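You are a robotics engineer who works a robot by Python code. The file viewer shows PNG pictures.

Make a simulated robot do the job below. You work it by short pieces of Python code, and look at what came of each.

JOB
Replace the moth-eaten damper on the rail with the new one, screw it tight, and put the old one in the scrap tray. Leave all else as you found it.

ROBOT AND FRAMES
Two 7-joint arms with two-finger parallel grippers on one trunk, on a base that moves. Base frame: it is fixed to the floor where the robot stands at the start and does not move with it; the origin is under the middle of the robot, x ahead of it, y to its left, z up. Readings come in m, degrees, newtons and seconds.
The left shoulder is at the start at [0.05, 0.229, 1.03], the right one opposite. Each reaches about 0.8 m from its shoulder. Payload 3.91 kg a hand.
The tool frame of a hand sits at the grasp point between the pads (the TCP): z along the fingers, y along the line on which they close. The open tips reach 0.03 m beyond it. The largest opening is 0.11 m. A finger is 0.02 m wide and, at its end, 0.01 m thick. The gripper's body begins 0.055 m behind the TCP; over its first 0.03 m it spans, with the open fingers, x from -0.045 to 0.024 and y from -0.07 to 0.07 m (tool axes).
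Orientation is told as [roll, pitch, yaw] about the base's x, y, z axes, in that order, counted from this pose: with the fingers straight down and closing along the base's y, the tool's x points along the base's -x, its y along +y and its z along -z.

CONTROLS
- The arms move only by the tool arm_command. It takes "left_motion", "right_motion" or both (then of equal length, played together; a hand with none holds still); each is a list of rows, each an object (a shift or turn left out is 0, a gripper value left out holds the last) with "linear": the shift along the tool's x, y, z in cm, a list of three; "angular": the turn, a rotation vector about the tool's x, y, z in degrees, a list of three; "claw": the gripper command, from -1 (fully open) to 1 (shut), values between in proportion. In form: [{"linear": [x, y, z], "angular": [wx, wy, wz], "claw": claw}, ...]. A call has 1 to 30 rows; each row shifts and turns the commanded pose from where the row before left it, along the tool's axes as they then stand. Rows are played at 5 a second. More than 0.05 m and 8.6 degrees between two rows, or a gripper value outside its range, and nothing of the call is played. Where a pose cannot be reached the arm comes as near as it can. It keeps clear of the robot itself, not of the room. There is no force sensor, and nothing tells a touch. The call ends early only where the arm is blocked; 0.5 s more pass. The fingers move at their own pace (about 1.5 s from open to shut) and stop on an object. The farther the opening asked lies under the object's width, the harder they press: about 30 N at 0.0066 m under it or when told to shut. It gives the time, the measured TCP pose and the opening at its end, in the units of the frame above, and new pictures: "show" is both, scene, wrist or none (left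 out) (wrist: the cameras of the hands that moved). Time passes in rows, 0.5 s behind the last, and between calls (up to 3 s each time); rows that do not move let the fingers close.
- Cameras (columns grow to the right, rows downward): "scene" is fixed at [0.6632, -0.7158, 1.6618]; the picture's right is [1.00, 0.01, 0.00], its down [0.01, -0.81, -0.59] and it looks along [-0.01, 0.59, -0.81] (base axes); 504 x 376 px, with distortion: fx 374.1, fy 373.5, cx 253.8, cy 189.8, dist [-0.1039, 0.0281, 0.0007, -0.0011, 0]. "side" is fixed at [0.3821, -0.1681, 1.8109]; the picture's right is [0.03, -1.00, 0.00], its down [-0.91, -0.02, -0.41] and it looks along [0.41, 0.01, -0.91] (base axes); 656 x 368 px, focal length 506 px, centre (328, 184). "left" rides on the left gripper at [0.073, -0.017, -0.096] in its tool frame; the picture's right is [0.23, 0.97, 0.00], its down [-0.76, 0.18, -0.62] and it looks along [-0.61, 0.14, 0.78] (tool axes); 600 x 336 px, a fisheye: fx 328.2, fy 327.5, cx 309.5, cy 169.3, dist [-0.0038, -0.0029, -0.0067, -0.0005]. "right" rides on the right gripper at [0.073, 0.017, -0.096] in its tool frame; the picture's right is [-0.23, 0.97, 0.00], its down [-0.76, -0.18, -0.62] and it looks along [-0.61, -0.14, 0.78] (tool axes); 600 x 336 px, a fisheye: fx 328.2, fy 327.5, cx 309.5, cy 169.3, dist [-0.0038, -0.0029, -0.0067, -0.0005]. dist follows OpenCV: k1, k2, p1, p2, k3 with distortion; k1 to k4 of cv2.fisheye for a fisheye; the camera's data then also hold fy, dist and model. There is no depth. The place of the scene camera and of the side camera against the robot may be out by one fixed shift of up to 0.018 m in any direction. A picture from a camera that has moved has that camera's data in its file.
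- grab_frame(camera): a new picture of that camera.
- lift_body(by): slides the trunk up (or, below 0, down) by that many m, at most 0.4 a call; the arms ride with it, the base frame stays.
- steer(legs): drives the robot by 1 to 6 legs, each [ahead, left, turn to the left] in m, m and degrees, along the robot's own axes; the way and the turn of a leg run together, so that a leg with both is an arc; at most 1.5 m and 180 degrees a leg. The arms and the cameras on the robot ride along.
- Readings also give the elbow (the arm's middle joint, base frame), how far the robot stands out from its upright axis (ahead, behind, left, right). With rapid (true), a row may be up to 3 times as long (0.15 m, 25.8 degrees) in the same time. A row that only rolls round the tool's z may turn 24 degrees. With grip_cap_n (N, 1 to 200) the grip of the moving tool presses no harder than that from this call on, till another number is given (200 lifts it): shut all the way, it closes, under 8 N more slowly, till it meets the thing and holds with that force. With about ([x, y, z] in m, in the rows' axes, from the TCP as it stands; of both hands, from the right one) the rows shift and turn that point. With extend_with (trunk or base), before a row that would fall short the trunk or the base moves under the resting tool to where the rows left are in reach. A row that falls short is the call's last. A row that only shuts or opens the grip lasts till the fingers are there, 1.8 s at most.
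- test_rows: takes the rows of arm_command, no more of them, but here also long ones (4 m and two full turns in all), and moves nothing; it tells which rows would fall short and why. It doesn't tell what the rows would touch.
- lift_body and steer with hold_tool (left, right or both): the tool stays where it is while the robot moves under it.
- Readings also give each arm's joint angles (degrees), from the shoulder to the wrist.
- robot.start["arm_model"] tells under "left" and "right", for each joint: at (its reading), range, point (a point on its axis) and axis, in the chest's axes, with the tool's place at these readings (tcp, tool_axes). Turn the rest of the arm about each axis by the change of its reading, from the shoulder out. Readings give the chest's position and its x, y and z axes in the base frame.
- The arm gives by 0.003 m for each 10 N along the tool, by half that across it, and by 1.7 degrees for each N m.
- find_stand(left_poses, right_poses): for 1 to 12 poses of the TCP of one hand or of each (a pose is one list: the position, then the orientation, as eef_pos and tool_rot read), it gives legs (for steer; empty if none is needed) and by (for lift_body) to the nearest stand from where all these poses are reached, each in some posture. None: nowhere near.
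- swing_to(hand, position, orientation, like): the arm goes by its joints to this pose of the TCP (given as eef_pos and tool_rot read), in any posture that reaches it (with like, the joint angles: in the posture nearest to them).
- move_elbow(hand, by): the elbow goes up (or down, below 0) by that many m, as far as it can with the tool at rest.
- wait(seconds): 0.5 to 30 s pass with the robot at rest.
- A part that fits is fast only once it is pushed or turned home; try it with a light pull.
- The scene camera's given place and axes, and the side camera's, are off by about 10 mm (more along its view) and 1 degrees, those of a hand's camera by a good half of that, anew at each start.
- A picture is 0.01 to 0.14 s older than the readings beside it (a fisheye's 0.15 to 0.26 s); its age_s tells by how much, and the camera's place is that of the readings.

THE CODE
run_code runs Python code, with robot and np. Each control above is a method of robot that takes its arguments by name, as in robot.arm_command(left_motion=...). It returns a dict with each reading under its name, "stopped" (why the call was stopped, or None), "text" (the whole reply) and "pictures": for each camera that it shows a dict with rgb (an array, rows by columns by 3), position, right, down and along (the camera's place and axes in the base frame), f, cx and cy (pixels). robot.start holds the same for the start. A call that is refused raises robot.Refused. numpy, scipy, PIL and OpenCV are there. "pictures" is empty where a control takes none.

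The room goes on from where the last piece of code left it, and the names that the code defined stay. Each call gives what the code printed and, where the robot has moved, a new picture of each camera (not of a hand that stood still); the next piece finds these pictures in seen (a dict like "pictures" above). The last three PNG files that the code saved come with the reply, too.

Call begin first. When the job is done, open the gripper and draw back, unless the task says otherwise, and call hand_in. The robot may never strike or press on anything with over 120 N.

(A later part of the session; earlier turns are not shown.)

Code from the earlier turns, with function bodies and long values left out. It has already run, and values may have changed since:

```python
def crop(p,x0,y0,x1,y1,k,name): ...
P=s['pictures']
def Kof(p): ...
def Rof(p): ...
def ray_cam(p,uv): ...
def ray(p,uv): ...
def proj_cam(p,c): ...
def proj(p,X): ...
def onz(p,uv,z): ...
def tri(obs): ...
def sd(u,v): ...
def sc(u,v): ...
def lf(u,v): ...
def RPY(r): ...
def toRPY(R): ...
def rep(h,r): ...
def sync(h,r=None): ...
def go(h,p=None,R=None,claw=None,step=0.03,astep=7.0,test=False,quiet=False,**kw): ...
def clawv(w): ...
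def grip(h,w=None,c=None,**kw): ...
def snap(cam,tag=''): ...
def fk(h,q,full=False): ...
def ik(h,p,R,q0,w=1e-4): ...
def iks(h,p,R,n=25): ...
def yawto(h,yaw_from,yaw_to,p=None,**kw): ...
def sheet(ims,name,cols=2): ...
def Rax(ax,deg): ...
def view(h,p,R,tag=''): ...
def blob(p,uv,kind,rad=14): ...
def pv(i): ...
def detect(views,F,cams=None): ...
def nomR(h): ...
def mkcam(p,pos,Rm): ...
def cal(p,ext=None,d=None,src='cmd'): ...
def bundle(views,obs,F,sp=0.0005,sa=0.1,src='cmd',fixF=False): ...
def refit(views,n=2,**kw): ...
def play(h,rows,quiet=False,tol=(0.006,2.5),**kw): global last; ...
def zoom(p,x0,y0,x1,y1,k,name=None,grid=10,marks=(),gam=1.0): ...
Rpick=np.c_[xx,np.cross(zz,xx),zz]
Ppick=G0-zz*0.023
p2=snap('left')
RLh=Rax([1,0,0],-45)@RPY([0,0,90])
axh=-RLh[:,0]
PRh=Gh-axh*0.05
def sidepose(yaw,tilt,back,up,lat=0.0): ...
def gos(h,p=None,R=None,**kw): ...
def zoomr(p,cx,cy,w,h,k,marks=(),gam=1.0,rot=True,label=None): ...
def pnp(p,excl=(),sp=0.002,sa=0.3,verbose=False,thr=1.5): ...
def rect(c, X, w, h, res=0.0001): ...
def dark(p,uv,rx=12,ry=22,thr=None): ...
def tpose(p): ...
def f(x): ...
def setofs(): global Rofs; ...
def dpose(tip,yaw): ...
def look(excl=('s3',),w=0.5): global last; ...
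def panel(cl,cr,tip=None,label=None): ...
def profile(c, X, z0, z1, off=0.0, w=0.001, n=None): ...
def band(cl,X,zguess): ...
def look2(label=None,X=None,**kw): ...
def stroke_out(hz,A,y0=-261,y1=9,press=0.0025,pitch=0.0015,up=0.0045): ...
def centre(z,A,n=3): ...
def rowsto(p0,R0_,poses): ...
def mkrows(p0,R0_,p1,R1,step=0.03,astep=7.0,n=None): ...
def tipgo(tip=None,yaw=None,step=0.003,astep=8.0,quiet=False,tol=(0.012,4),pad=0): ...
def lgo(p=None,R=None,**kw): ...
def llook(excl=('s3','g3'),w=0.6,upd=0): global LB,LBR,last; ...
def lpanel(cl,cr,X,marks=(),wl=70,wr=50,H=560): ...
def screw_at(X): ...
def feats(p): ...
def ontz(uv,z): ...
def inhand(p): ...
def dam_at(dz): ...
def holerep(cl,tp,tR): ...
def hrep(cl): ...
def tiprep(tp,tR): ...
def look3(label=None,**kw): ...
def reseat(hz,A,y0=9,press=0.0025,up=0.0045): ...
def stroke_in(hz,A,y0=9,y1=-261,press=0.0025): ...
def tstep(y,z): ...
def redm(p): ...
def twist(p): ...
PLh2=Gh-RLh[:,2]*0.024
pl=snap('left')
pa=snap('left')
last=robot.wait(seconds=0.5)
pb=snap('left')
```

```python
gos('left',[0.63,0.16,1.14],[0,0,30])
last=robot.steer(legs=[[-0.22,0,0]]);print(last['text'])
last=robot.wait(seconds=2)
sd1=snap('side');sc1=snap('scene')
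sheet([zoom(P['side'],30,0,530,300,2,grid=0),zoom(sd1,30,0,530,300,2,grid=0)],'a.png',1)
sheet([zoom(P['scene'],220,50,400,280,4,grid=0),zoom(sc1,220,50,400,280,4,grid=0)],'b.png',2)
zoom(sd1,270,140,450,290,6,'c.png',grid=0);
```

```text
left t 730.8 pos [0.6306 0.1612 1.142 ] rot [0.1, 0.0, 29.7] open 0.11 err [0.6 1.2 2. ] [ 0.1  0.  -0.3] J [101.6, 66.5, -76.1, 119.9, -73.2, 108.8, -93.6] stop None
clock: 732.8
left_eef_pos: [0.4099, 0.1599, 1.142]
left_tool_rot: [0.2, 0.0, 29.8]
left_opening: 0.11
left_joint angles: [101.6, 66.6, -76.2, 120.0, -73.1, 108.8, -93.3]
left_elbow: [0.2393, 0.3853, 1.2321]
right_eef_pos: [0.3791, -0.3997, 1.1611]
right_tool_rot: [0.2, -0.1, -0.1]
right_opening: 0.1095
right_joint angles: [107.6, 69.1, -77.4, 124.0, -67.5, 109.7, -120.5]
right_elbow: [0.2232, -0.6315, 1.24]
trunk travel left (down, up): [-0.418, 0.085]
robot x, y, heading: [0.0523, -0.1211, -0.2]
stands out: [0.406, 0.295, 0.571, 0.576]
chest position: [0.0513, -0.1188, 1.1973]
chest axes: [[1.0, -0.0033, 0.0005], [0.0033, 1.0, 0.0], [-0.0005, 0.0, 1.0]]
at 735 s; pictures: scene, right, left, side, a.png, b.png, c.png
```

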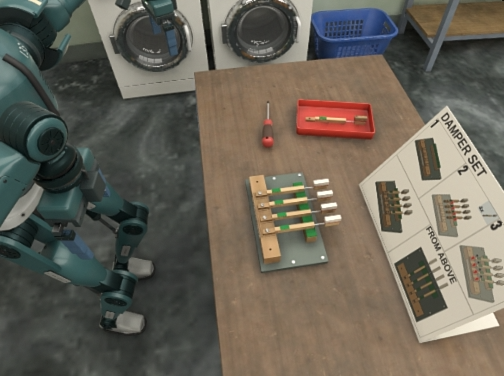

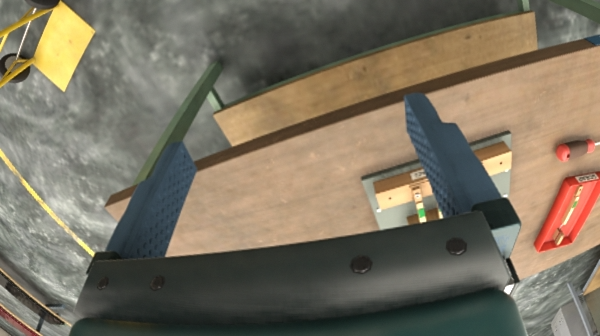

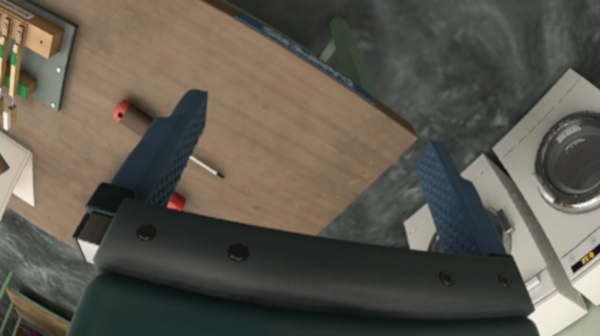

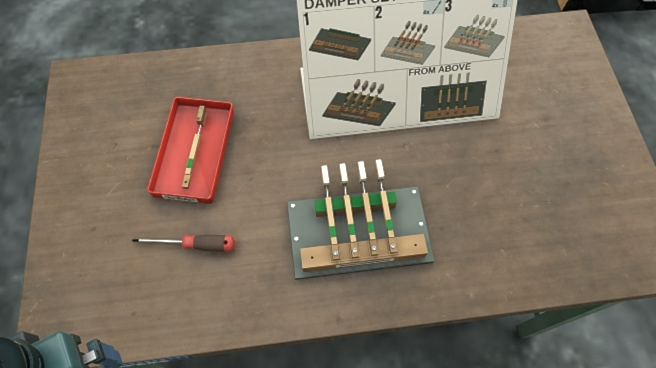

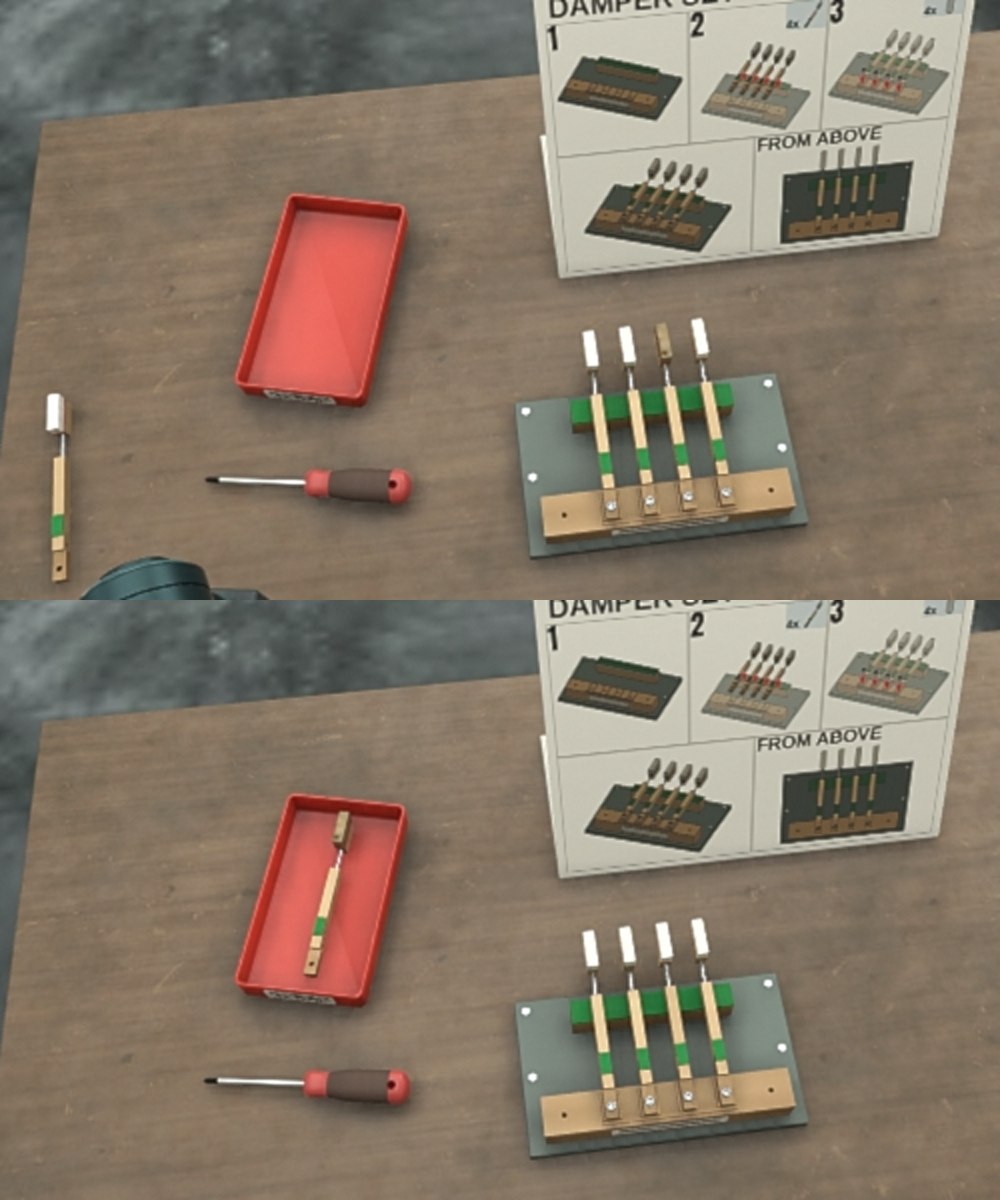

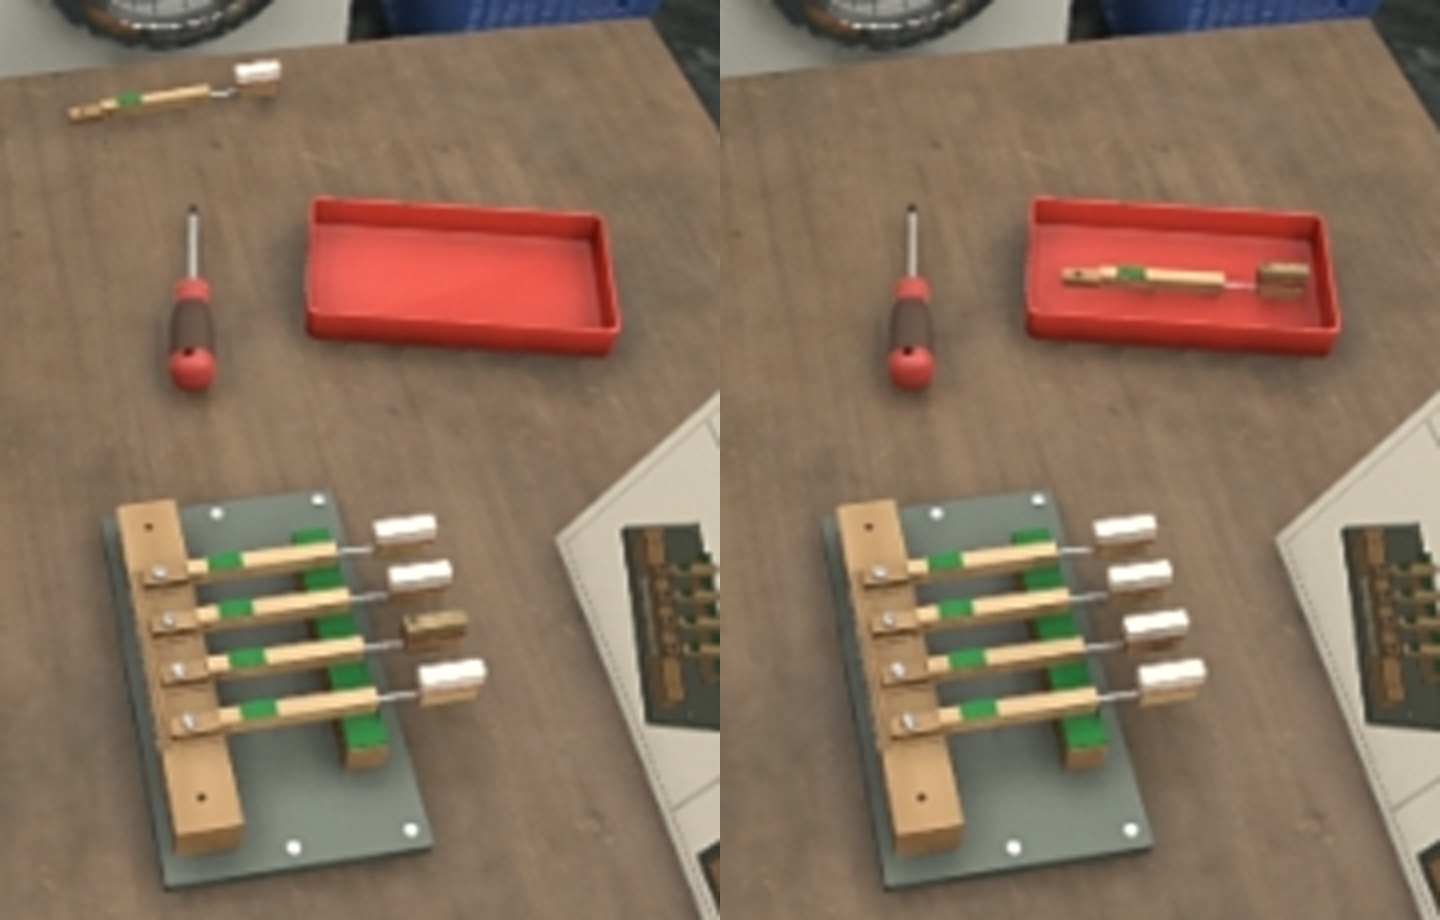

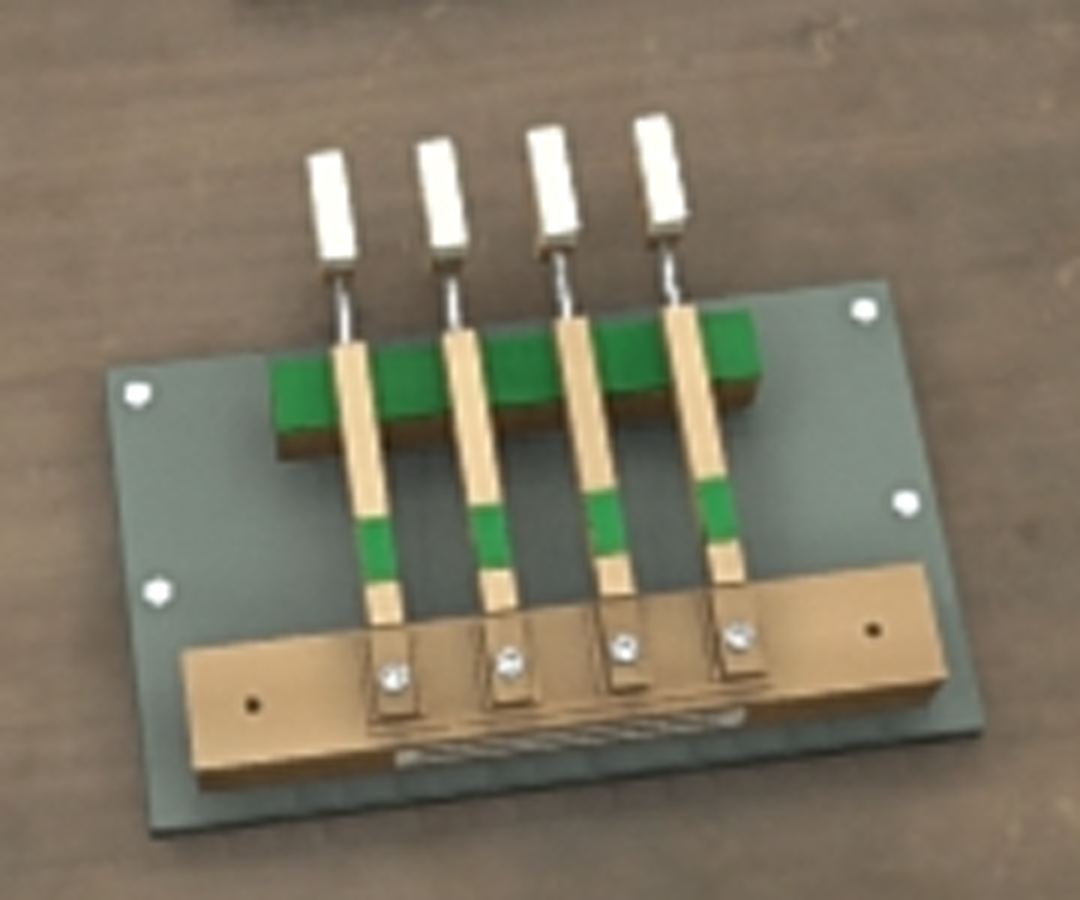

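Request:
hand_in()

```text
Handed in.
```

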